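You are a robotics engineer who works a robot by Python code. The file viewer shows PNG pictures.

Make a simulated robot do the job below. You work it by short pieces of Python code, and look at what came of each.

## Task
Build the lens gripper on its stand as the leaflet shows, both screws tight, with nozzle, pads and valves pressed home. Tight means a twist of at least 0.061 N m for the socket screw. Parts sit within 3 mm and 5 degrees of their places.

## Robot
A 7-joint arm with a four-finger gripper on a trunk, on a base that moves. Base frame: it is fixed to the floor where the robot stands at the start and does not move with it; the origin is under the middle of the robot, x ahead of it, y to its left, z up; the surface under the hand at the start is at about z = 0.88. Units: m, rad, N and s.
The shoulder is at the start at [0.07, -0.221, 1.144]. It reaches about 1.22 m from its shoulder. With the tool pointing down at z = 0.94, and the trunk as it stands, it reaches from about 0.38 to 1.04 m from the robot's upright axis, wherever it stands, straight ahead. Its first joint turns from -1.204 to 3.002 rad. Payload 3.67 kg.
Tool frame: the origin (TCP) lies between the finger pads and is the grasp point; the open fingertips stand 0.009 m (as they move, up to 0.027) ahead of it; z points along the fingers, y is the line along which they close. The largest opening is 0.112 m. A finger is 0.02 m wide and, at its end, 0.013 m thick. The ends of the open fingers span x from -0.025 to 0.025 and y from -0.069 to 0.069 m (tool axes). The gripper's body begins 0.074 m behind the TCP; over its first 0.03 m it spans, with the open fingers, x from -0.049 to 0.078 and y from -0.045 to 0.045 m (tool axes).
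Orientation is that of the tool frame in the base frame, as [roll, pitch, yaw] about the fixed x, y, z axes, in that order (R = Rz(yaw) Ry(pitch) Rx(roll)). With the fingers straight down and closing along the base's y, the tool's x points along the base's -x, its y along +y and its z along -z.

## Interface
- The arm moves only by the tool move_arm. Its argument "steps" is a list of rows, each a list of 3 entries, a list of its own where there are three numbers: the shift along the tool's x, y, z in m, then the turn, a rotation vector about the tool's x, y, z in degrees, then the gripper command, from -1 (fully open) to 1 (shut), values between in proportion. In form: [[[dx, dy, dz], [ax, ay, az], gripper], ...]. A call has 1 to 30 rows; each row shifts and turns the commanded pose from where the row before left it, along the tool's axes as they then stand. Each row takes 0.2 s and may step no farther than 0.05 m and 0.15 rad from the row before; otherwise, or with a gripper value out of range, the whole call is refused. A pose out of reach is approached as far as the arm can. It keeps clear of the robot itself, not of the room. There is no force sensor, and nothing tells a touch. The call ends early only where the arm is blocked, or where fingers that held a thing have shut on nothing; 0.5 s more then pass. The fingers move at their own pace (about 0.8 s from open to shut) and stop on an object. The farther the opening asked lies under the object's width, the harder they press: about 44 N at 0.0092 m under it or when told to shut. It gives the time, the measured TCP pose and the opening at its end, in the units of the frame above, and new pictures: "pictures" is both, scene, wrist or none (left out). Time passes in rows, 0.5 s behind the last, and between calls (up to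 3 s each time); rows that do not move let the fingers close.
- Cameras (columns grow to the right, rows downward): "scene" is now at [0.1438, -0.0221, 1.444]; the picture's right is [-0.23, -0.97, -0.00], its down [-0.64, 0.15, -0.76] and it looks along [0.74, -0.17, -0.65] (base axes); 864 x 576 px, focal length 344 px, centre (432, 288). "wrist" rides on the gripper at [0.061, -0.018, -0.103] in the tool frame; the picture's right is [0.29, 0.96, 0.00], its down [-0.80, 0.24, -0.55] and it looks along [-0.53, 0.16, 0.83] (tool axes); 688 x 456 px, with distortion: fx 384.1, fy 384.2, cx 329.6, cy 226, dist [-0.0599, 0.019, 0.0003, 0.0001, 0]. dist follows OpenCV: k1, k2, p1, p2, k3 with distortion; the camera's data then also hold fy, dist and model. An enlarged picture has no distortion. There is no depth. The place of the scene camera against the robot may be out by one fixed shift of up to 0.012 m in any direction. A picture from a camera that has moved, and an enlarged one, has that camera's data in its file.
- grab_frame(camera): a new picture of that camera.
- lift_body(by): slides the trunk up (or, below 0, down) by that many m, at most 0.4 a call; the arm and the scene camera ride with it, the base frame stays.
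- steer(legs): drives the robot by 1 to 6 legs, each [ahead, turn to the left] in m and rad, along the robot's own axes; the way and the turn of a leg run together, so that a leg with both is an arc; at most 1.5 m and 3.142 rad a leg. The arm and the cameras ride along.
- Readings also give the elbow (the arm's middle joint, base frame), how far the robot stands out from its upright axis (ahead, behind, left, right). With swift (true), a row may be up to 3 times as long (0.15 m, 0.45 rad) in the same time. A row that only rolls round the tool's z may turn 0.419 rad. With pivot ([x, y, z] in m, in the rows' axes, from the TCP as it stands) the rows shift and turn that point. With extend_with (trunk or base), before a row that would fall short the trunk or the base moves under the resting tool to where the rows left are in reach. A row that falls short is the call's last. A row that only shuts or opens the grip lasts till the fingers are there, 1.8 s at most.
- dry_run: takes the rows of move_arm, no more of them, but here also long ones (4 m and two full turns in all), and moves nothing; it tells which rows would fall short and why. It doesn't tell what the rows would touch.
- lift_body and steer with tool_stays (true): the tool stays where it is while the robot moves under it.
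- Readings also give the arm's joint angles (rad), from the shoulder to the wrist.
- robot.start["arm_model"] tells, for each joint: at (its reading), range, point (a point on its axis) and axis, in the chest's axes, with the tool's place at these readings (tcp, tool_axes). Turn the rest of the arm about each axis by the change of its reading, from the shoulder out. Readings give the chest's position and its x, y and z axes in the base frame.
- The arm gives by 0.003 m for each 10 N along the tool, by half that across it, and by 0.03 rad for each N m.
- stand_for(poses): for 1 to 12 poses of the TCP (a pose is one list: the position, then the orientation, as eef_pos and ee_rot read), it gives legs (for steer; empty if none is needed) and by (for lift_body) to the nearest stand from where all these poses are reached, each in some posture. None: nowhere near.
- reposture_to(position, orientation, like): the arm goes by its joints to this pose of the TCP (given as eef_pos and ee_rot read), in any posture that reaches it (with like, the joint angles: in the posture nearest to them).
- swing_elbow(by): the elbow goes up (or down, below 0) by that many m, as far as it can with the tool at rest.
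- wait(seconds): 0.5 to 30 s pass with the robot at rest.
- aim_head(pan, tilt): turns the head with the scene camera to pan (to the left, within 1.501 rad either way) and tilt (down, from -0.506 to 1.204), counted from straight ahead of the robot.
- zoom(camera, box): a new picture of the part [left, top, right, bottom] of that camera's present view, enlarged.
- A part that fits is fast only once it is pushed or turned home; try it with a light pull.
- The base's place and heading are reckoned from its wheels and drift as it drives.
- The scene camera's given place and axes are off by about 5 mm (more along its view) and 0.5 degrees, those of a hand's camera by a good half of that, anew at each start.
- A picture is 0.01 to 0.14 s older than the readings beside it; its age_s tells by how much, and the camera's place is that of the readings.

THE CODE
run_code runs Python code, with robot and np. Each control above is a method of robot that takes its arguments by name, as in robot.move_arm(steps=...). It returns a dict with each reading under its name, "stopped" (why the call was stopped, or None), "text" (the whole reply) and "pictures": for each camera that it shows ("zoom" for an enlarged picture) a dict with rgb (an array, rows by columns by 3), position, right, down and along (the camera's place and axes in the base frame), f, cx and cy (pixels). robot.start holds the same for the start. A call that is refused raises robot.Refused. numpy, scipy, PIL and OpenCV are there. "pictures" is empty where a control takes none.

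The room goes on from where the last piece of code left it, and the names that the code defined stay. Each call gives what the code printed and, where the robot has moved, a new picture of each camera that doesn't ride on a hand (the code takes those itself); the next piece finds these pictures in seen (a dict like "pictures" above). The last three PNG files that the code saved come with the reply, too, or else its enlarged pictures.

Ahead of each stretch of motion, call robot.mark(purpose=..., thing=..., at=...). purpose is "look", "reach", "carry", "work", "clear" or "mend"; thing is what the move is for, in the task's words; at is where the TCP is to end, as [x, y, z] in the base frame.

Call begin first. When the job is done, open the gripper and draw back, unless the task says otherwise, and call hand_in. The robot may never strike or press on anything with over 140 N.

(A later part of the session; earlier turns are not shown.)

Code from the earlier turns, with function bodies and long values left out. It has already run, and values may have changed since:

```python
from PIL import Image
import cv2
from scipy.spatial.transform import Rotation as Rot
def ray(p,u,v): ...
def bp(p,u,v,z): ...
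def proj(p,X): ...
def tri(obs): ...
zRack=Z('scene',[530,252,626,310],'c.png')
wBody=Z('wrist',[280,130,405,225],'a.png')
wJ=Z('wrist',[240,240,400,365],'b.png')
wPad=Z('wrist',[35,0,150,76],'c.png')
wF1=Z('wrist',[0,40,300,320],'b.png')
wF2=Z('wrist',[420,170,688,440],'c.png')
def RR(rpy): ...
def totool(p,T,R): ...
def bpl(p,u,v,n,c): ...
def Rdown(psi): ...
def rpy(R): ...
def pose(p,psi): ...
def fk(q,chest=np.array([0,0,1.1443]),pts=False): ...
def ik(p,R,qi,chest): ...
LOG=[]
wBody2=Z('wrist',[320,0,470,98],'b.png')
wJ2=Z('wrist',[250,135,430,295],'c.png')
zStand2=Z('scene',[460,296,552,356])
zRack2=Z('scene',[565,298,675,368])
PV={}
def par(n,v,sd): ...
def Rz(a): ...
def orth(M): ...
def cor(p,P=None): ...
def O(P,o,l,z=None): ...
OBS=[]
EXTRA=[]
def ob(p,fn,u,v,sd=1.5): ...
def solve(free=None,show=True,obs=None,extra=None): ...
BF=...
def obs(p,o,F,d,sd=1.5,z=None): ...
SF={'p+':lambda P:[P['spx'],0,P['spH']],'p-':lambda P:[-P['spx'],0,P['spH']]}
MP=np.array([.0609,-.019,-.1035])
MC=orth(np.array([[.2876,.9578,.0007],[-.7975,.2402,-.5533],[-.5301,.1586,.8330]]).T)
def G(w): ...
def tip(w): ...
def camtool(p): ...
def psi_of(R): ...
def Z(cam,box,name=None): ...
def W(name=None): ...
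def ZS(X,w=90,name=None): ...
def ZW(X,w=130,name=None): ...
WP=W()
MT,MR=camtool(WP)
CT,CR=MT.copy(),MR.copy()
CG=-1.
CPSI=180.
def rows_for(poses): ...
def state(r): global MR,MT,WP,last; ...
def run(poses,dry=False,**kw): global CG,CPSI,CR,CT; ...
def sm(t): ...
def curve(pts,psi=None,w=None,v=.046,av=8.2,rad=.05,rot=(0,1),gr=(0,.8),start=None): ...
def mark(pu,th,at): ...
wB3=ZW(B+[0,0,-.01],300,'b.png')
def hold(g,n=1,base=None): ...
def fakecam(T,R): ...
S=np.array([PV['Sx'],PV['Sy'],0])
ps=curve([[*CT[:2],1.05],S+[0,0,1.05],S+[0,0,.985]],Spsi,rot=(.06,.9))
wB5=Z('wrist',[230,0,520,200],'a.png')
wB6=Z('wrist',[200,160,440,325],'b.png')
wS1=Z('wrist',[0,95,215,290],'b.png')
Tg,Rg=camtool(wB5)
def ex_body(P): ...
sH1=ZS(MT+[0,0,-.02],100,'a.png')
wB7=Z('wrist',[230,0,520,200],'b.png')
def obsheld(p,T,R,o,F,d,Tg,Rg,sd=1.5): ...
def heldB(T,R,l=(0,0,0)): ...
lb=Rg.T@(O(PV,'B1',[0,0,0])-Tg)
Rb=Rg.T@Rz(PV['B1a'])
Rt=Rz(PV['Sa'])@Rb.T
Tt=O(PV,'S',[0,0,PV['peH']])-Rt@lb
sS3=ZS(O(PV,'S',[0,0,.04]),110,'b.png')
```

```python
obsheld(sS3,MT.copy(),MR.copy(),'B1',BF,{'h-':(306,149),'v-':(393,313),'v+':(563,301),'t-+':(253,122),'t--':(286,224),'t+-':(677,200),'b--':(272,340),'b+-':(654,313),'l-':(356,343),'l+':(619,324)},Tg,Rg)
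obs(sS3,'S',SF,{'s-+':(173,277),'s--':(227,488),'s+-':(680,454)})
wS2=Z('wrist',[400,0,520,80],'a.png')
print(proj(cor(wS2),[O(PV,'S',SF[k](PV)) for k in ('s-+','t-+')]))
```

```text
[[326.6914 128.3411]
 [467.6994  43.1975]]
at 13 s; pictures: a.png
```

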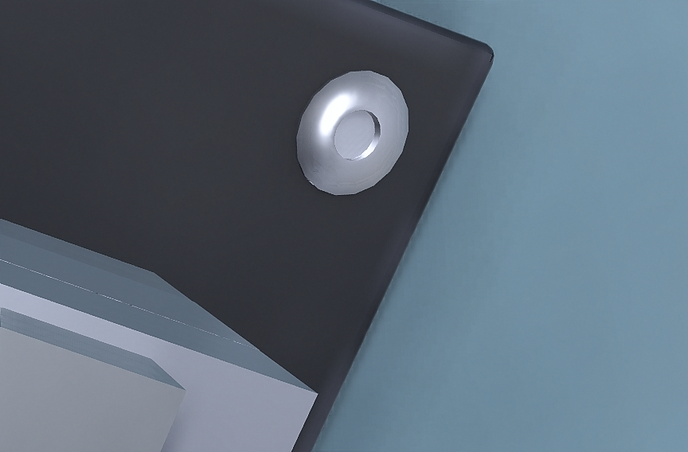

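```python
for p in (zStand2,sS3): print(p['position'],p['along'],proj(cor(p),[O(PV,'S',SF[k](PV)) for k in ('s-+','s--','s+-')]).ravel())
print('obs 124,168,189,420,731,379 | 173,277,227,488,680,454')
print(proj(cor(sS3),[heldB(MT,MR,BF[k](PV)) for k in ('h-','v-','v+','t-+','t+-')]).ravel(),'obs 306,149,393,313,563,301,253,122,677,200')
STOP={}
def newstop(k,p):
    STOP[k]=camtool(p)
def usestop(k):
    if f'k{k}tx' not in PV:
        for a in 'xyz': par(f'k{k}t{a}',0,.0007);par(f'k{k}r{a}',0,.003)
def tp(P,k):
    T,R=STOP[k]
    if f'k{k}tx' not in P: return T,R
    D=cv2.Rodrigues(np.array([P[f'k{k}r{a}'] for a in 'xyz']))[0];c=R@[0,0,-.15]
    return T+c-D@c+[P[f'k{k}t{a}'] for a in 'xyz'],D@R
def cor(p,P=None):
    P=P or PV;c=p['cam'];q=dict(p)
    if c=='w' and 'k' in p:
        T,R=tp(P,p['k']);C=R@MC;pos=T+R@MP
    else:
        if 'C' not in p: p['C']=orth(np.stack([p['right'],p['down'],p['along']],1))
        C=p['C'];pos=p['position']
    pos=pos+C@np.array([P[c+'t'+k] for k in 'xyz'])
    C=C@cv2.Rodrigues(np.array([P[c+'r'+k] for k in 'xyz']))[0]
    if p['st']==0:
        D=Rz(P['d0a']);pos=D@pos+[P['d0x'],P['d0y'],0];C=D@C
    q['position']=pos;q['right'],q['down'],q['along']=C.T
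    return q
for k,L in {-1:[wBody,wJ,wPad,wF1,wF2],0:[wBody2,wJ2],1:[wB3],2:[wB5,wB6],3:[wS1,wB7],4:[wS2,WP]}.items():
    newstop(k,L[0]);usestop(k)
    for p in L: p['k']=k
sH1['k']=3;sS3['k']=4
def carry(P,k,kg,X):
    T,R=tp(P,k);T1,R1=tp(P,kg);return T+R@(R1.T@(X-T1))
def obsheld(p,o,F,d,kg,sd=1.5):
    for n,(u,v) in d.items(): ob(p,lambda P,n=n:carry(P,p['k'],kg,O(P,o,F[n](P))),u,v,sd)
OBS[:]=[o for o in OBS if o[0] is not sH1 and o[0] is not sS3]
obsheld(sH1,'B1',BF,{'h-':(333,334),'mid':(437,246),'v-':(508,441),'t-+':(225,357),'t--':(398,422),'b--':(402,564),'b-+':(237,499),'so-+':(264,341),'so--':(358,376),'l-':(518,490),'l+':(671,296),'si--':(449,272)},2)
obsheld(sS3,'B1',BF,{'h-':(306,149),'v-':(393,313),'v+':(563,301),'t-+':(253,122),'t--':(286,224),'t+-':(677,200),'b--':(272,340),'b+-':(654,313),'l-':(356,343),'l+':(619,324)},2)
obs(sS3,'S',SF,{'s-+':(173,277),'s--':(227,488),'s+-':(680,454)})
obs(wS2,'S',SF,{'s-+':(353,133),'t-+':(495,49)},3)
def ex_body(P):
    T,R=tp(P,2);l=R.T@(O(P,'B1',[0,0,.03])-T);a=R.T@Rz(P['B1a'])[:,0]
    return [l[1]/.0003,a[1]/.002]
EXTRA[:]=[ex_body]
import time;t=time.time()
solve(show=['st','sr','w','tz','B','S','d0','k']);print(time.time()-t)
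def inS(X,P=None): P=P or PV;return Rz(P['Sa']).T@(X-O(P,'S',[0,0,0]))
for l in([.024,0,0],[-.024,0,0]): print(inS(carry(PV,4,2,O(PV,'B1',l))))
```

```text
[ 0.3047 -0.022   1.4441] [ 0.7359 -0.1734 -0.6545] [122.6489 167.9962 188.3717 420.0448 730.8199 377.7356]
[ 0.3051 -0.0225  1.4442] [ 0.7355 -0.1733 -0.655 ] [172.2036 277.7334 227.1253 488.7095 680.9763 453.1797]
obs 124,168,189,420,731,379 | 173,277,227,488,680,454
[304.7857 141.1565 390.4412 305.7621 560.2547 293.7781 250.8464 115.0305 674.2693 194.1542] obs 306,149,393,313,563,301,253,122,677,200
rms 0.7258461085838992 bad [(np.int64(151), (654, 313), 4.0)]
stx=-0.0018(1.2)  srx=-0.0031(1.2)  sty=0.0017(1.9)  sry=-0.0056(1.7)  stz=0.0026(1.6)  srz=0.0028(1.3)  wtx=-0.0012(0.4)  wrx=0.0030(2.0)  wty=0.0006(1.3)  wry=0.0026(1.9)  wtz=0.0006(1.8)  wrz=-0.0065(1.8)  d0x=-0.0002(0.3)  d0y=0.0004(0.5)  d0a=-0.0012(0.5)  tz=0.8819(2.2)  B0x=0.7564(0.7)  B0y=0.1856(0.5)  B0a=1.3431(2.1)  Sx=0.7676(0.8)  Sy=-0.2857(0.6)  Sa=-1.7063(2.3)  B1x=0.7562(0.8)  B1y=0.1847(0.8)  B1a=1.3417(3.4)  k-1tx=0.0000(0.6)  k-1rx=0.0002(1.9)  k-1ty=0.0002(0.6)  k-1ry=-0.0004(1.9)  k-1tz=0.0001(0.6)  k-1rz=0.0008(2.1)  k0tx=-0.0001(0.6)  k0rx=-0.0003(1.9)  k0ty=-0.0000(0.6)  k0ry=0.0010(1.9)  k0tz=-0.0002(0.6)  k0rz=0.0007(2.0)  k1tx=0.0002(0.6)  k1rx=-0.0005(2.6)  k1ty=-0.0002(0.6)  k1ry=-0.0006(2.5)  k1tz=0.0001(0.5)  k1rz=0.0009(2.2)  k2tx=0.0001(0.7)  k2rx=-0.0003(2.1)  k2ty=-0.0000(0.7)  k2ry=0.0025(2.4)  k2tz=0.0001(0.4)  k2rz=-0.0000(3.0)  k3tx=0.0005(0.6)  k3rx=-0.0010(1.8)  k3ty=-0.0001(0.5)  k3ry=0.0003(2.1)  k3tz=0.0002(0.5)  k3rz=-0.0005(2.1)  k4tx=-0.0005(0.7)  k4rx=-0.0002(2.2)  k4ty=0.0001(0.6)  k4ry=0.0021(2.6)  k4tz=-0.0003(0.5)  k4rz=0.0005(2.4)
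2.121004819869995
[ 0.0246 -0.0018  0.0477]
[-0.0234 -0.0017  0.0477]
at 13 s; pictures: none, as the robot has not moved
```

```python
_state=state
def state(r):
    global K
    _state(r);K=len(LOG);newstop(K,WP);WP['k']=K
K=4
_Z=Z;_W=W
def Z(cam,box,name=None):
    p=_Z(cam,box,name);p['k']=K;return p
def RS(): return Rz(PV['Sa'])
def nudge(d,dpsi=0,n=1,g=None,**kw):
    return run([(CT+np.array(d)*(i+1)/n,Rz(np.radians(dpsi*(i+1)/n))@CR,CG if g is None else g) for i in range(n)],**kw)
nudge(RS()@[-.0006,.0018,-.006],.15)
wS4=Z('wrist',[400,0,520,80],'a.png');sS4=ZS(O(PV,'S',[0,0,.04]),110,'b.png')
print(proj(cor(wS4),[O(PV,'S',SF[k](PV)) for k in ('s-+','t-+')]))
```

```text
t 13.7 stop None | T [ 0.7687 -0.2846  0.9733] psi 82.03 | err mm [ 0.26 -0.    0.92] mrad [ 1.4  3.5 -5.5] | open 0.0401 | q [2.662, -0.026, -0.155, 2.145, 0.19, -0.538, 1.419] chest z 1.1436
[[336.5616 143.8355]
 [481.2069  57.3078]]
at 14 s; pictures: scene, a.png, b.png
```

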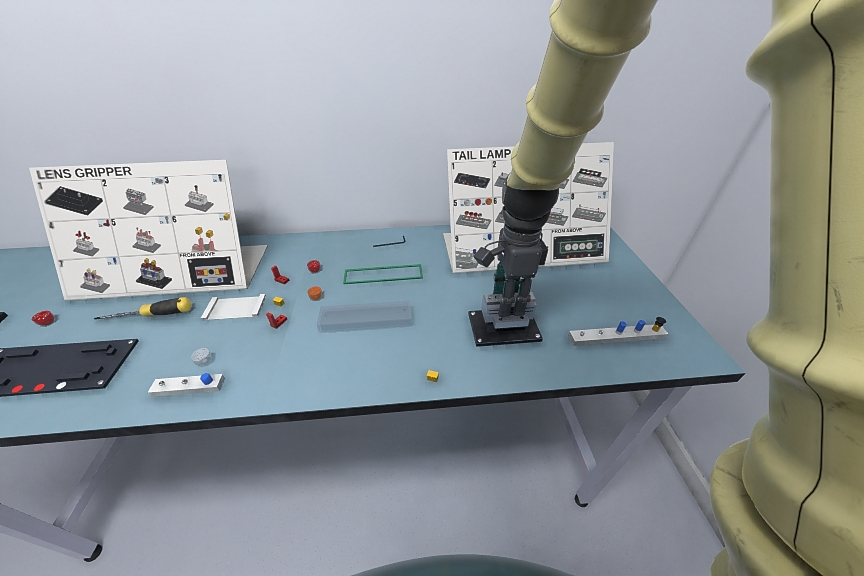

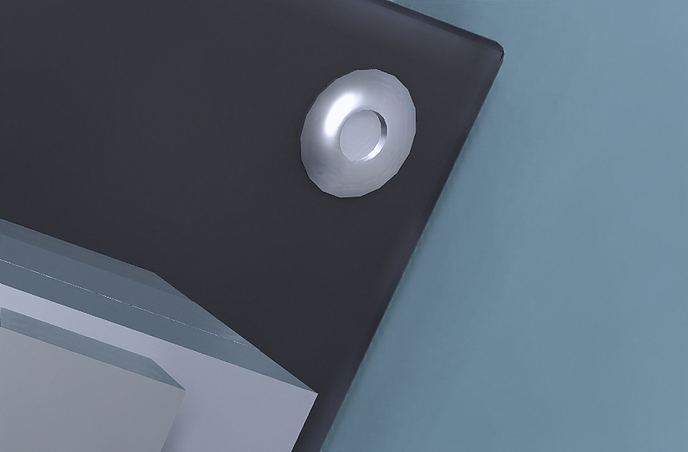

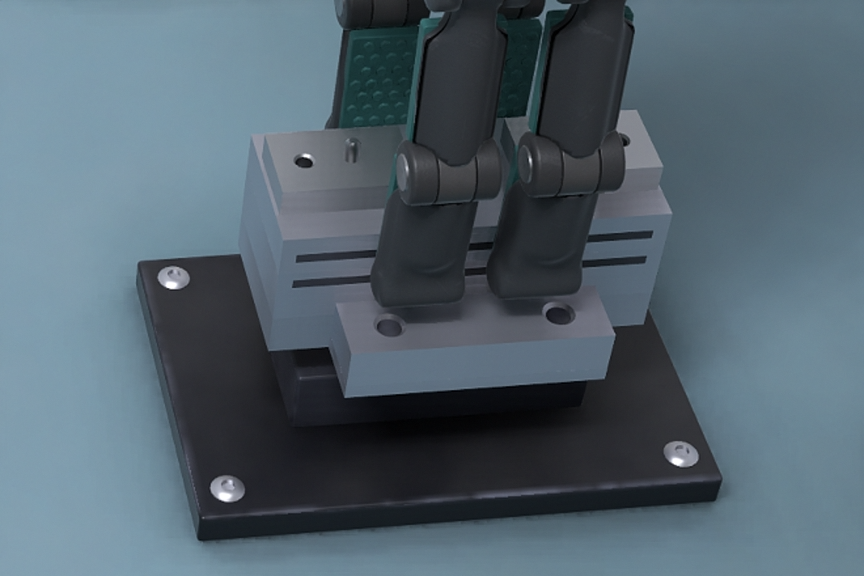

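```python
usestop(K)
obsheld(sS4,'B1',BF,{'h-':(303.5,160.5),'v-':(390,324.5),'v+':(559,312),'t-+':(251,134),'t--':(283,237),'t+-':(672,212),'b--':(270,351),'l-':(353,354),'l+':(615,335)},2)
obs(sS4,'S',SF,{'s-+':(173.5,277),'s--':(227.5,488),'s+-':(680.5,454)})
obs(wS4,'S',SF,{'s-+':(358.5,133),'t-+':(505,48)},3)
OBS[:]=[o for o in OBS if o[2:4]!=(654,313)]
solve(show=['st','sr','w','tz','S','k4','k5'])
for k in (4,5):
  for l in([.024,0,0],[-.024,0,0]): print(inS(carry(PV,k,2,O(PV,'B1',l))))
```

```text
rms 0.6598227715046855 bad []
stx=-0.0020(1.1)  srx=-0.0032(1.1)  sty=0.0014(1.9)  sry=-0.0055(1.6)  stz=0.0026(1.6)  srz=0.0026(1.3)  wtx=-0.0012(0.4)  wrx=0.0027(1.9)  wty=0.0008(1.3)  wry=0.0024(1.9)  wtz=0.0008(1.9)  wrz=-0.0069(1.7)  tz=0.8820(2.2)  Sx=0.7679(0.7)  Sy=-0.2857(0.5)  Sa=-1.7065(2.2)  k4tx=-0.0002(0.6)  k4rx=0.0003(2.1)  k4ty=0.0003(0.5)  k4ry=0.0012(2.3)  k4tz=-0.0003(0.5)  k4rz=0.0010(2.4)  k5tx=-0.0005(0.6)  k5rx=-0.0014(2.2)  k5ty=-0.0004(0.5)  k5ry=0.0018(2.4)  k5tz=-0.0002(0.5)  k5rz=0.0006(2.4)
[ 0.0246 -0.0017  0.0476]
[-0.0234 -0.0016  0.0476]
[ 0.0246 -0.0005  0.0425]
[-0.0234 -0.0004  0.0424]
at 14 s; pictures: none, as the robot has not moved
```

```python
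c=CT+RS()@[-.0005,.0006,0]
run([(c+[0,0,-d],CR,CG) for d in (.002,.005,.009,.0135)])
wS5=Z('wrist',[400,0,520,80],'a.png');sS5=ZS(O(PV,'S',[0,0,.04]),110,'b.png');Z('wrist',[230,0,520,200],'c.png')
print(inS(carry(PV,K,2,O(PV,'B1',[0,0,0]))))
print(proj(cor(sS5),[O(PV,'S',np.array(BF[k](PV))+[0,0,.03]) for k in ('h-','v-','v+','t-+','t+-')]).ravel())
```

```text
t 14.9 stop None | T [ 0.7682 -0.2843  0.9603] psi 82.02 | err mm [-0.86 -0.12  1.49] mrad [ 2.4  1.2 -5.6] | open 0.0401 | q [2.641, -0.021, -0.154, 2.147, 0.194, -0.513, 1.414] chest z 1.1448
[-0.0005 -0.0001  0.0297]
[299.3621 196.1793 383.3333 358.2177 549.8356 345.9932 246.5148 168.6865 661.8228 248.0236]
at 15 s; pictures: scene, a.png, b.png, c.png
```

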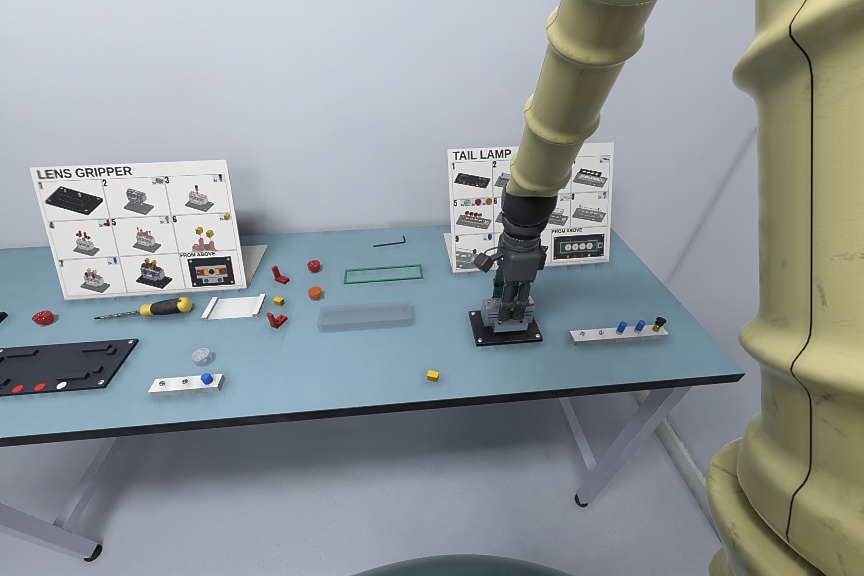

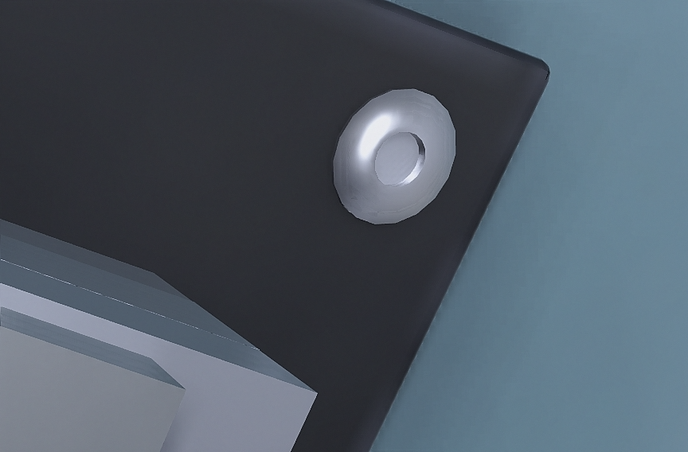

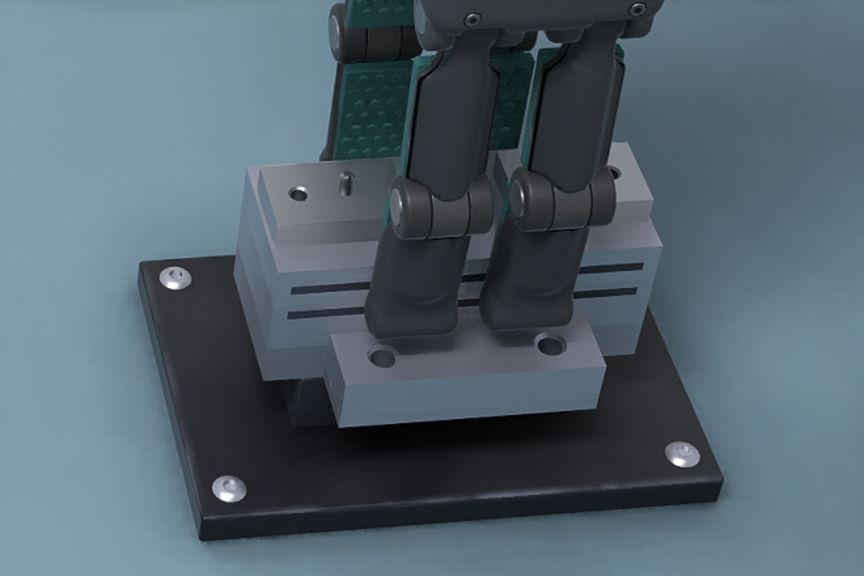

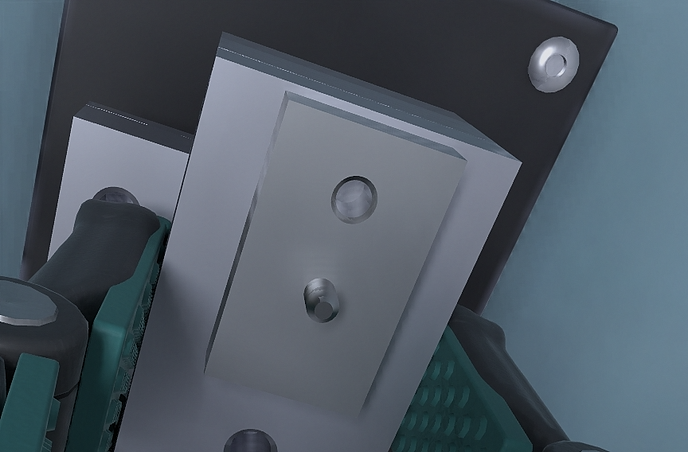

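```python
KB=K
par('Rx',.70,.02);par('Ry',-.51,.02);par('Ra',PV['Sa'],.1)
for n,v in dict(rL=.102,rW=.017,rH=.014,i0=-.082,i1=-.042,i2=0,i3=.042,i4=.084,iH0=.021,iH2=.044,iH4=.046).items(): par(n,v,.006)
RF={'t-+':lambda P:[-P['rL'],P['rW'],P['rH']],'t++':lambda P:[P['rL'],P['rW'],P['rH']],'t--':lambda P:[-P['rL'],-P['rW'],P['rH']],'t+-':lambda P:[P['rL'],-P['rW'],P['rH']],'b--':lambda P:[-P['rL'],-P['rW'],0],'b+-':lambda P:[P['rL'],-P['rW'],0]}
for i in range(5): RF[f'i{i}']=lambda P,i=i:[P[f'i{i}'],0,P[f'iH{i//2*2}']]
obs(zRack2,'R',RF,{'t-+':(38,272),'t--':(80,353),'t+-':(813,295),'b--':(68,388),'b+-':(794,331),'i0':(139,287),'i1':(286,275),'i2':(460,212),'i3':(608,201),'i4':(758,188)},2)
obs(zRack,'R',RF,{'t-+':(49,304),'t--':(83,372),'t+-':(808,322),'b--':(74,411),'b+-':(795,359),'i0':(143,311),'i1':(289,301),'i2':(455,233),'i3':(602,223),'i4':(748,213)},2)
solve(free=[n for n in PV if n[0] in 'Rri'])
NZ=O(PV,'R',RF['i4'](PV));print(NZ)
def circ(c,r,n=48,R=np.eye(3)): a=np.linspace(0,2*np.pi,n+1);return np.array(c)+(np.stack([np.cos(a),np.sin(a),0*a],1)*r)@R.T
def over(p,lines,name,col=(255,0,255),dots=True,sc=1):
    im=np.ascontiguousarray(p['rgb']).copy();q=cor(p)
    if sc!=1: im=cv2.resize(im,None,fx=sc,fy=sc,interpolation=cv2.INTER_CUBIC)
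    for L in lines:
        uv=proj(q,np.array(L,float))*sc
        if dots and len(uv)>12 or len(uv)==1:
            for u in uv[::2]: cv2.circle(im,tuple(int(x) for x in np.round(u*16)),14,col,-1,cv2.LINE_AA,4)
        else: cv2.polylines(im,[np.round(uv*16).astype(np.int32)],False,col,1,cv2.LINE_AA,4)
    Image.fromarray(im).save(name)
sN=ZS(NZ-[0,0,.015],45,'a.png');rt=PV['tz']+PV['rH']
over(sN,[circ(NZ,.01),circ([*NZ[:2],rt],.0065)],'b.png')
sSc=ZS(O(PV,'R',[-.062,0,.02]),42,'c.png')
```

```text
rms 0.6548254485657848 bad []
Rx=0.6873(0.4)  Ry=-0.5085(0.3)  Ra=-1.7052(2.4)  rL=0.1007(0.2)  rW=0.0142(0.3)  rH=0.0135(0.5)  i0=-0.0811(0.5)  i1=-0.0408(0.5)  i2=-0.0005(0.5)  i3=0.0400(0.5)  i4=0.0807(0.6)  iH0=0.0213(0.6)  iH2=0.0414(0.6)  iH4=0.0417(0.7)
[ 0.6765 -0.5885  0.9237]
at 15 s; pictures: a.png, b.png, c.png
```

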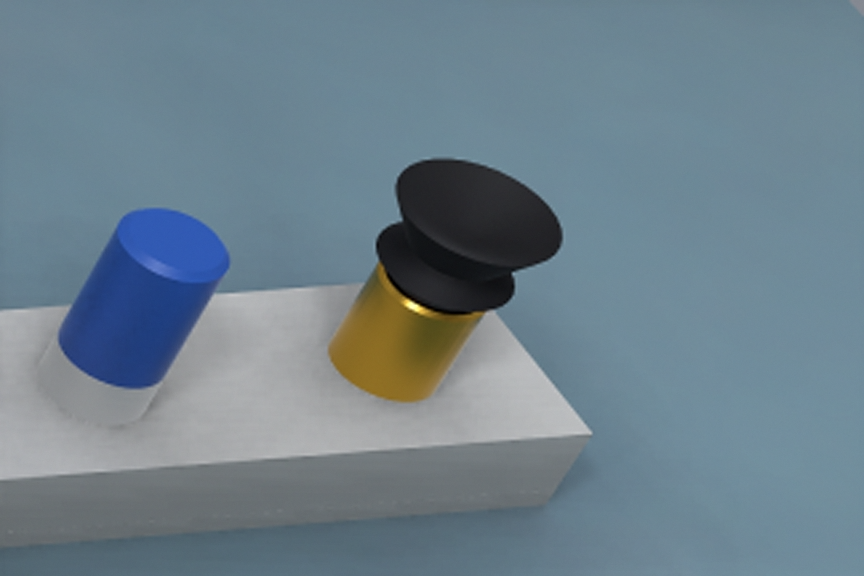

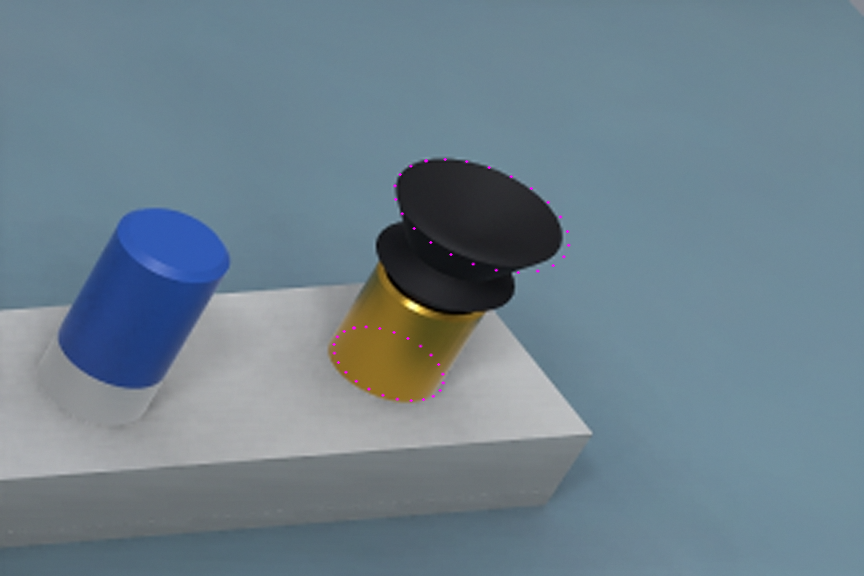

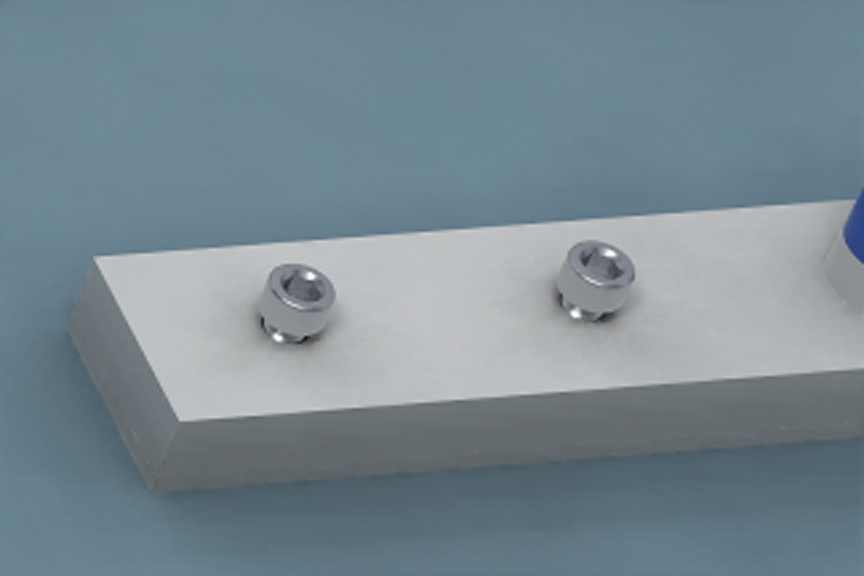

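```python
for n,v in dict(rL=.1,rW=.014,i0=-.08,i1=-.04,i2=0,i3=.04,i4=.08).items(): par(n,v,.0003)
solve(free=[n for n in PV if n[0] in 'Rri'])
NZ=O(PV,'R',RF['i4'](PV))
mark('clear','gripper body',CT+[0,0,.05])
run(hold(G(.056))+[(CT+[0,0,.02],CR,G(.056)),(CT+[0,0,.05],CR,G(.056))])
wA1=Z('wrist',[200,0,520,280],'c.png');sA1=ZS(O(PV,'S',[0,0,.04]),110,'d.png')
mark('reach','nozzle',NZ+[0,0,.015])
run(curve([CT+[0,0,.02],[NZ[0],NZ[1],1.03],NZ+[0,0,.05]],82.3,w=.036,gr=(.3,.8)))
W('a.png');wN1=ZW(NZ+[0,.01,-.01],260,'b.png')
```

```text
rms 0.6829054545448707 bad []
Rx=0.6872(0.3)  Ry=-0.5082(0.3)  Ra=-1.7079(2.2)  rL=0.1004(0.2)  rW=0.0142(0.2)  rH=0.0136(0.5)  i0=-0.0803(0.3)  i1=-0.0402(0.3)  i2=-0.0001(0.3)  i3=0.0400(0.3)  i4=0.0802(0.3)  iH0=0.0211(0.5)  iH2=0.0416(0.5)  iH4=0.0424(0.6)
t 16.2 stop None | T [ 0.7679 -0.288   1.006 ] psi 82.14 | err mm [-1.19 -3.77 -2.83] mrad [ 2.6  1.8 -3.5] | open 0.0557 | q [2.717, -0.04, -0.169, 2.135, 0.19, -0.606, 1.412] chest z 1.145
t 19.3 stop None | T [ 0.6754 -0.5876  0.9789] psi 82.35 | err mm [-0.79  0.03  4.57] mrad [-2.1  1.8  0.9] | open 0.0348 | q [2.761, 0.339, -0.607, 2.063, -0.082, -0.578, 1.089] chest z 1.1452
at 19 s; pictures: scene, d.png, a.png, b.png
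```

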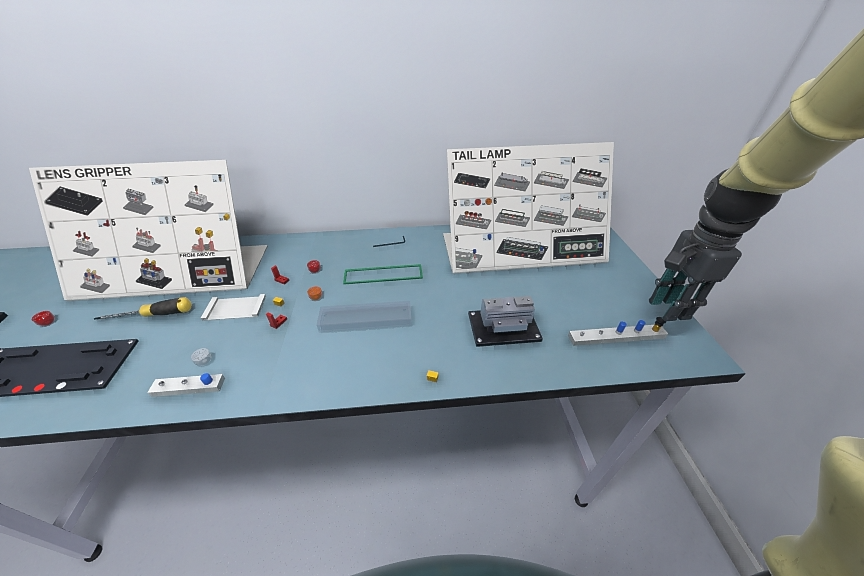

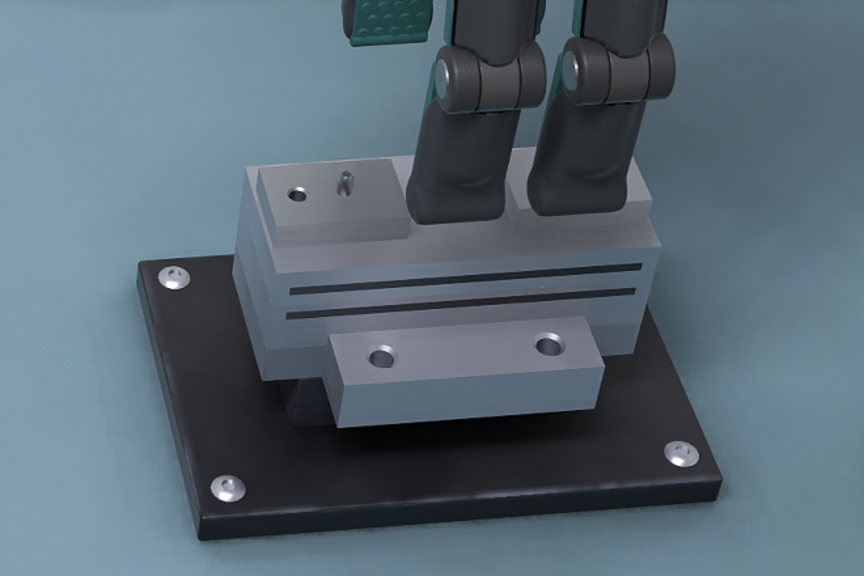

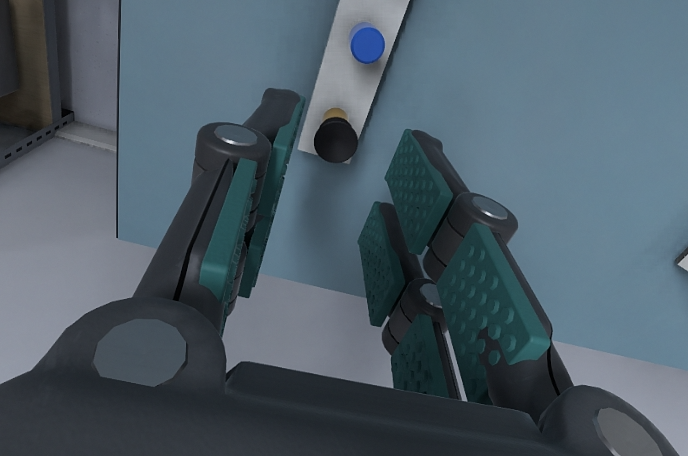

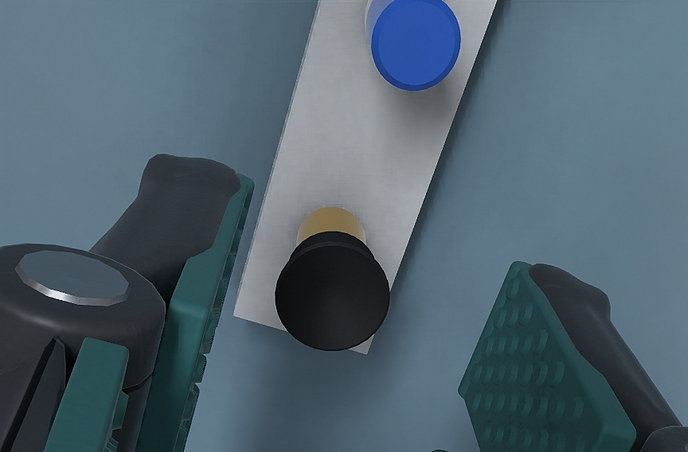

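```python
def look():
    global WP,MT,MR,K
    WP=W();MT,MR=camtool(WP);LOG.append((None,{k:v for k,v in WP.items() if k!='rgb'},CT.copy(),CR.copy()));K=len(LOG);newstop(K,WP);WP['k']=K
    print('K',K,'T',MT,'psi %.2f'%psi_of(MR),'| err mm',np.round((MT-CT)*1e3,2),'mrad',np.round(Rot.from_matrix(MR@CR.T).as_rotvec()*1e3,1))
look()
print(robot.grab_frame(camera='wrist')['text'])
wN1=ZW(NZ+[0,.015,-.01],280,'b.png');sN1=ZS(NZ+[0,0,.03],110,'c.png')
print(proj(cor(wN1),[O(PV,'R',RF[k](PV)) for k in ('i3','i4','t+-','t++')]))
```

```text
K 9 T [ 0.6754 -0.5876  0.9789] psi 82.35 | err mm [-0.79  0.03  4.57] mrad [-2.1  1.8  0.9]
taken
[[405.8446  97.708 ]
 [328.3788 328.3042]
 [236.374  343.7061]
 [360.0413 379.6826]]
at 19 s; pictures: b.png, c.png
```

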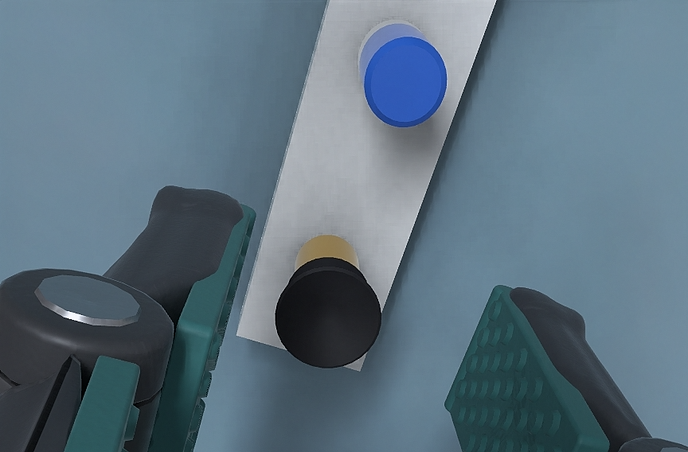

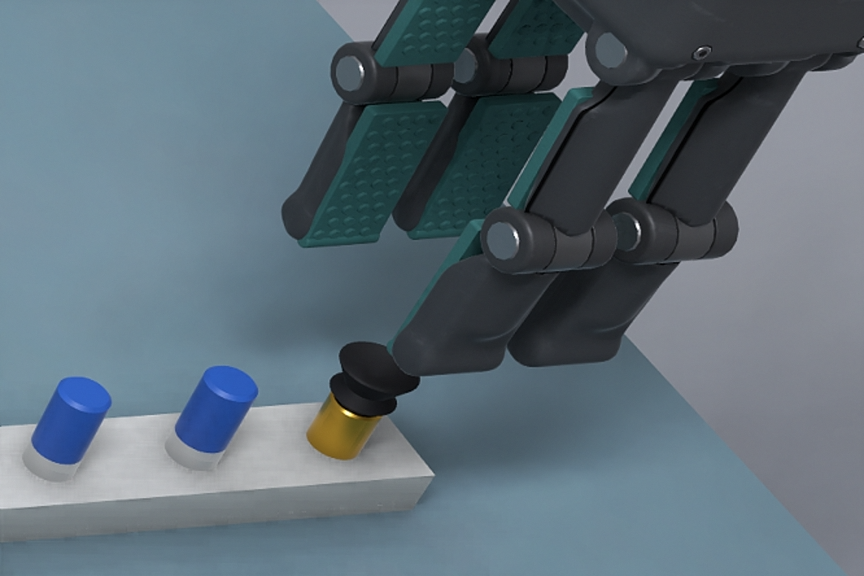

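```python
usestop(K);KN=K
obs(wN1,'R',RF,{'i3':(406,83),'i4':(328,318),'t+-':(237,336),'t++':(361,372)},1.5)
obs(sN1,'R',RF,{'i2':(85,392),'i3':(232,382),'t+-':(435,474)},1.5)
par('pz',-.002,.003);par('py',0,.002)
def obpad(p,w,d,sd=3):
    for (x,sy),(u,v) in d.items():
        def fn(P,x=x,sy=sy):
            T,R=tp(P,p['k']);return T+R@[x,sy*(w/2+P['py']),tip(w)+P['pz']]
        ob(p,fn,u,v,sd)
obpad(sN1,.0348,{(.025,1):(299,247),(.005,1):(377,242),(-.005,1):(409,239)})
obpad(wN1,.0348,{(.025,1):(495,283),(.005,1):(443,407)})
obpad(wF2,.1121,{(.025,1):(403,22),(.005,1):(350,103),(-.005,1):(327,137),(-.025,1):(285,200)})
obpad(wF1,.1121,{(.025,-1):(327,59),(.005,-1):(321,167),(-.005,-1):(317,209),(-.025,-1):(312,292)})
solve(show=['st','sr','w','tz','S','R','r','i','pz','py','k9'])
NZ=O(PV,'R',RF['i4'](PV));T,R=tp(PV,K);print(NZ,R.T@(NZ-T),T-MT)
Image.fromarray(wA1['rgb']).save('a.png')
```

```text
rms 0.6835236106623255 bad []
stx=-0.0021(0.9)  srx=-0.0034(0.9)  sty=0.0014(1.5)  sry=-0.0056(1.2)  stz=0.0030(1.3)  srz=0.0036(0.9)  wtx=-0.0010(0.3)  wrx=0.0028(1.8)  wty=0.0007(1.0)  wry=0.0018(1.8)  wtz=0.0009(1.5)  wrz=-0.0067(1.5)  tz=0.8821(1.8)  Sx=0.7676(0.5)  Sy=-0.2852(0.5)  Sa=-1.7074(1.8)  Rx=0.6867(0.7)  Ry=-0.5071(0.6)  Ra=-1.7071(2.2)  rL=0.1002(0.2)  rW=0.0141(0.1)  rH=0.0138(0.4)  i0=-0.0802(0.3)  i1=-0.0402(0.3)  i2=-0.0001(0.2)  i3=0.0399(0.2)  i4=0.0801(0.2)  iH0=0.0213(0.5)  iH2=0.0415(0.4)  iH4=0.0422(0.6)  k9tx=0.0001(0.6)  k9rx=-0.0020(2.6)  k9ty=-0.0004(0.6)  k9ry=0.0011(2.6)  k9tz=-0.0002(0.6)  k9rz=-0.0007(2.7)  pz=-0.0021(1.8)  py=0.0005(0.3)
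[ 0.6758 -0.5865  0.9242] [0.0021 0.0003 0.0544] [-0.0001 -0.0007 -0.0002]
at 19 s; pictures: a.png
```

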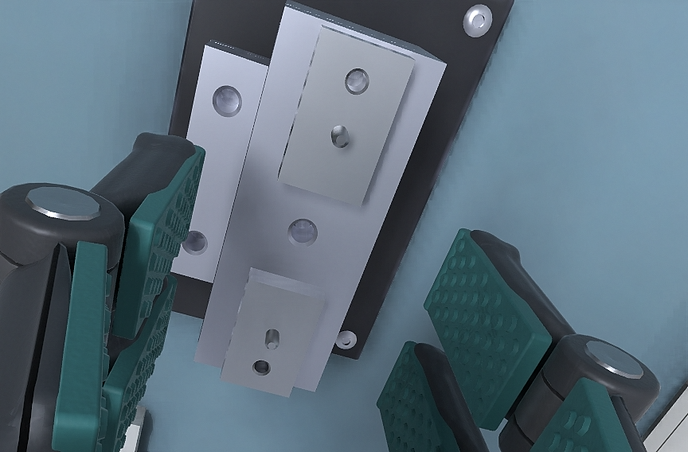

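```python
usestop(wA1['k'])
par('Ax',PV['Sx'],.002);par('Ay',PV['Sy'],.002);par('Aa',PV['Sa'],.02)
zA_=lambda P:P['tz']+P['peH']
obs(wA1,'A',BF,{'h-':(357,81),'mid':(303,232),'h+':(261,368),'v-':(227,101),'t--':(285,5),'t-+':(446,62),'t++':(316,392),'t+-':(195,360),'l-':(207,43),'so+-':(219,379),'so++':(290,398)},z=zA_)
obs(wA1,'S',SF,{'s-+':(477.5,20.5),'s++':(346,339)})
obs(sA1,'A',BF,{'h-':(297,194.5),'v-':(381.5,356),'v+':(549,344),'t-+':(245,167),'t--':(277,272),'t+-':(661,246),'b--':(263,381),'l-':(347,386),'l+':(604,366)},z=zA_)
obs(sA1,'S',SF,{'s-+':(174,277.5),'s--':(228,488),'s+-':(681.5,454)})
def A(l,P=None): P=P or PV;return O(P,'A',l,zA_(P))
def inA(X): return Rz(PV['Aa']).T@(X-A([0,0,0]))
d=R@[.0021,.0003,0];d[2]=0
run([(CT+d+[0,0,-h],CR,CG) for h in(.018,.034,.042)])
wN2=Z('wrist',[190,100,460,330],'a.png')
print(proj(cor(wN2),[NZ,MT+MR@[0,0,MT[2]-NZ[2]]]))
```

```text
t 20.4 stop None | T [ 0.6735 -0.5859  0.9354] psi 82.29 | err mm [-3.27 -0.29  3.05] mrad [-1.8  2.1 -0.1] | open 0.0348 | q [2.695, 0.374, -0.59, 2.073, -0.073, -0.496, 1.084] chest z 1.1452
[[374.6671 191.7614]
 [362.5255 186.8026]]
at 20 s; pictures: scene, a.png
```

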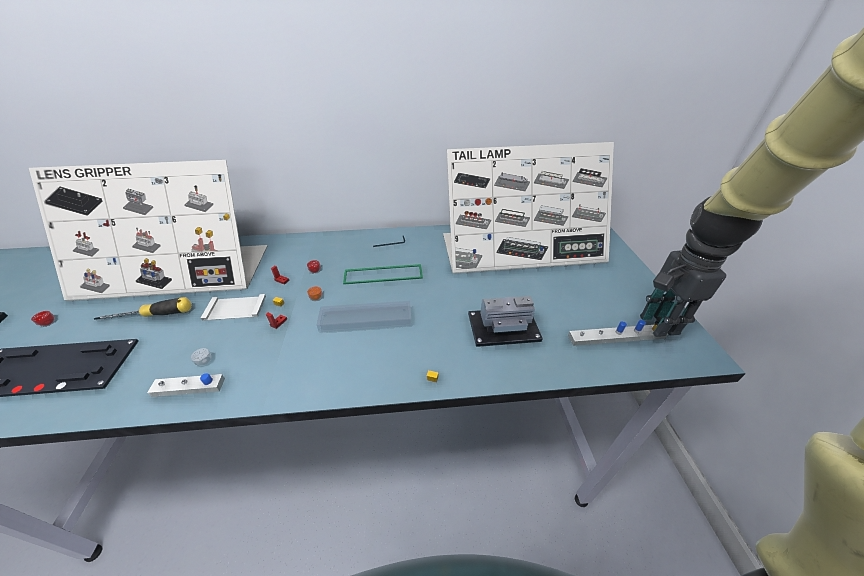

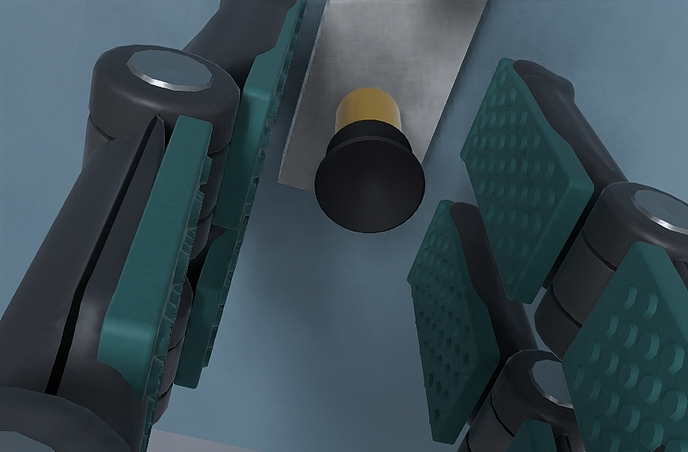

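```python
def tooloff(p,u,v,z):
    T,R=tp(PV,p['k']);return R.T@(bp(cor(p),u,v,z)-T)
l=tooloff(wN2,370,186,NZ[2]);print(l)
d=MR@[l[0],l[1],0];d[2]=0
nudge(d,g=G(.026))
wN3=Z('wrist',[250,130,410,250],'a.png')
over(wN3,[circ(MT+MR@[0,0,MT[2]-NZ[2]],.0095)],'a.png')
```

```text
[0.0005 0.0012 0.0111]
t 21.1 stop None | T [ 0.678  -0.5859  0.9337] psi 82.22 | err mm [-0.05 -0.69  1.39] mrad [-1.   2.6 -1.3] | open 0.0259 | q [2.69, 0.374, -0.586, 2.068, -0.072, -0.499, 1.086] chest z 1.1452
at 21 s; pictures: scene, a.png
```

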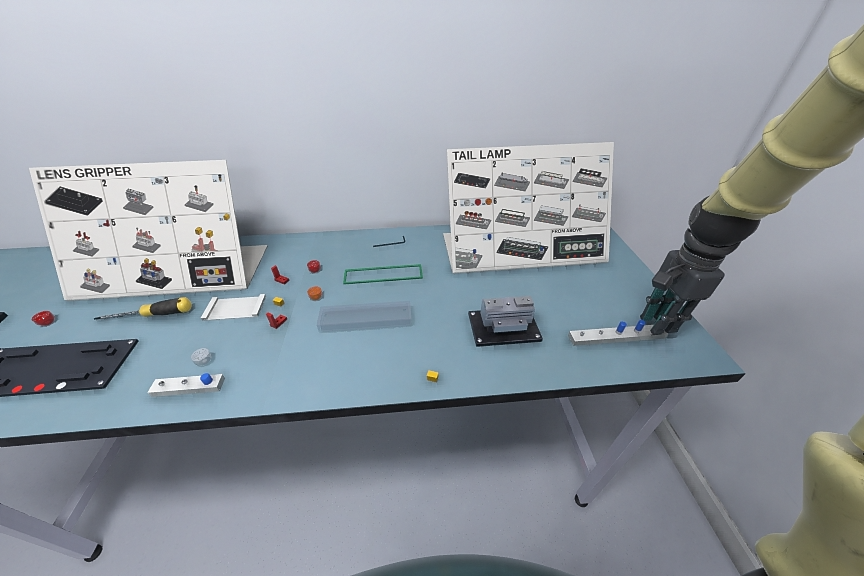

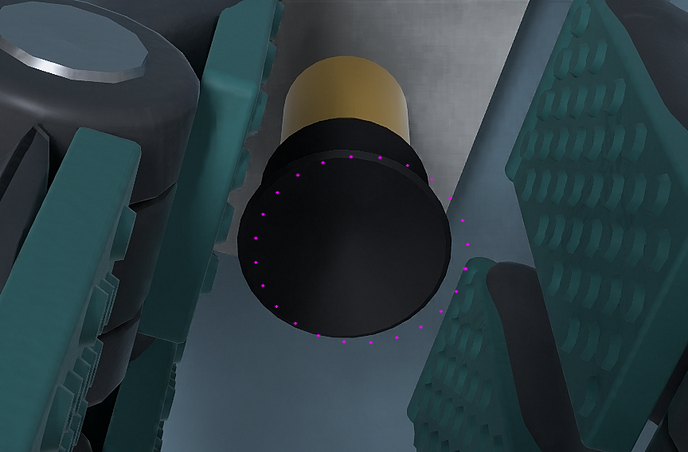

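```python
l=tooloff(wN3,344.5,246,NZ[2]);print(l)
d=MR@[l[0],l[1],0];d[2]=0
run([(CT+d,CR,CG),(CT+d,CR,CG),(CT+d,CR,1.)])
wN4=Z('wrist',[250,130,410,250],'a.png');sN4=ZS(NZ,80,'b.png')
over(wN4,[circ(MT+MR@[0,0,MT[2]-NZ[2]],.0095)],'a.png')
```

```text
[ 0.0002 -0.0016  0.0095]
t 22.0 stop None | T [ 0.6756 -0.5858  0.9325] psi 82.28 | err mm [-0.94 -1.05  0.15] mrad [-0.1  0.8 -0.3] | open 0.0147 | q [2.691, 0.375, -0.588, 2.072, -0.072, -0.494, 1.084] chest z 1.1452
at 22 s; pictures: scene, b.png, a.png
```

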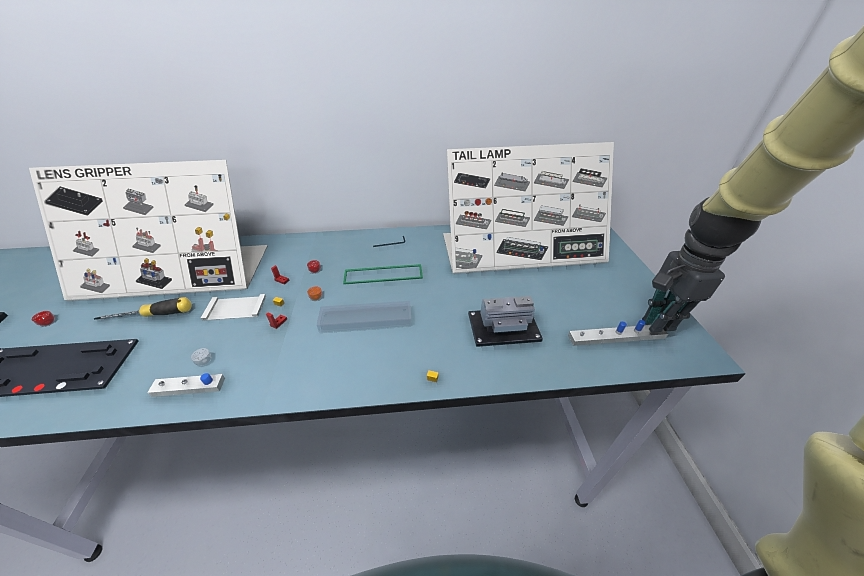

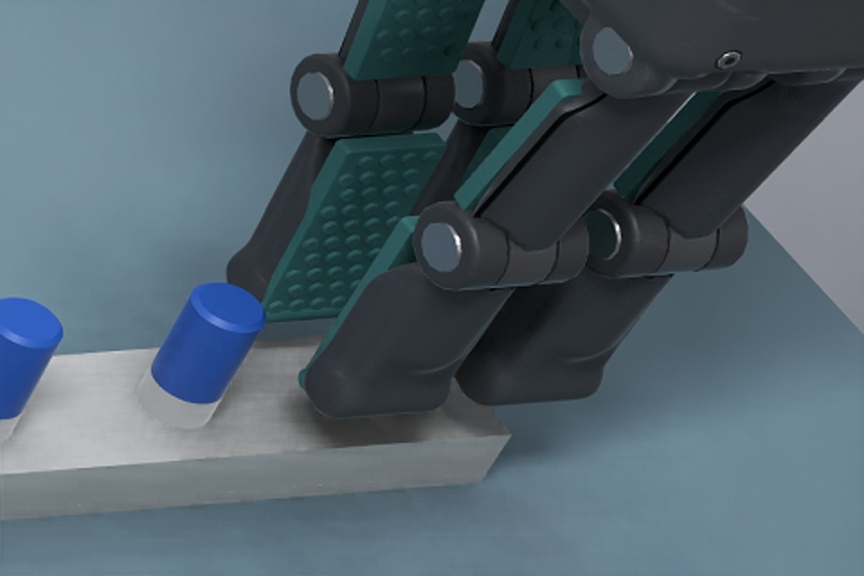

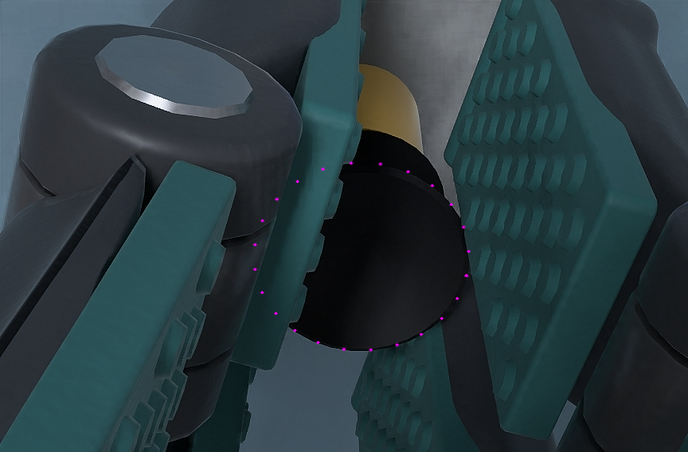

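```python
KNg=K
solve(show=['st','sr','w','tz','S','A','leH'])
zc=MT[2]-NZ[2];print(zc)
TN=A([0,0,.04+.028+zc])
mark('carry','nozzle',TN)
ps=[(CT+[0,0,h],CR,CG) for h in(.005,.013)]
ps+=curve([[CT[0],CT[1],1.035],[TN[0],TN[1],1.035],TN+[0,0,.017]],150,rot=(.1,.9),start=(ps[-1][0],CPSI,CG))
run(ps+hold(1,2,ps))
wN5=Z('wrist',[220,40,470,250],'a.png');sN5=ZS(A([0,0,.05]),90,'b.png');W('c.png');
```

```text
rms 0.6872341872232794 bad []
stx=-0.0021(0.9)  srx=-0.0034(0.9)  sty=0.0016(1.5)  sry=-0.0056(1.2)  stz=0.0030(1.3)  srz=0.0036(0.9)  wtx=-0.0010(0.3)  wrx=0.0030(1.7)  wty=0.0007(1.0)  wry=0.0018(1.7)  wtz=0.0009(1.5)  wrz=-0.0068(1.5)  tz=0.8819(1.8)  leH=0.0159(0.2)  Sx=0.7676(0.5)  Sy=-0.2852(0.4)  Sa=-1.7076(1.7)  Ax=0.7682(0.5)  Ay=-0.2855(0.4)  Aa=-1.7062(3.0)
0.008254674786197014
t 25.6 stop None | T [ 0.769  -0.2841  1.0041] psi 150.07 | err mm [ 0.78  1.34 -0.93] mrad [3.7 3.5 1.2] | open 0.0147 | q [2.737, 0.206, -0.009, 2.133, -0.319, -0.621, 0.696] chest z 1.1451
at 26 s; pictures: scene, a.png, b.png, c.png
```

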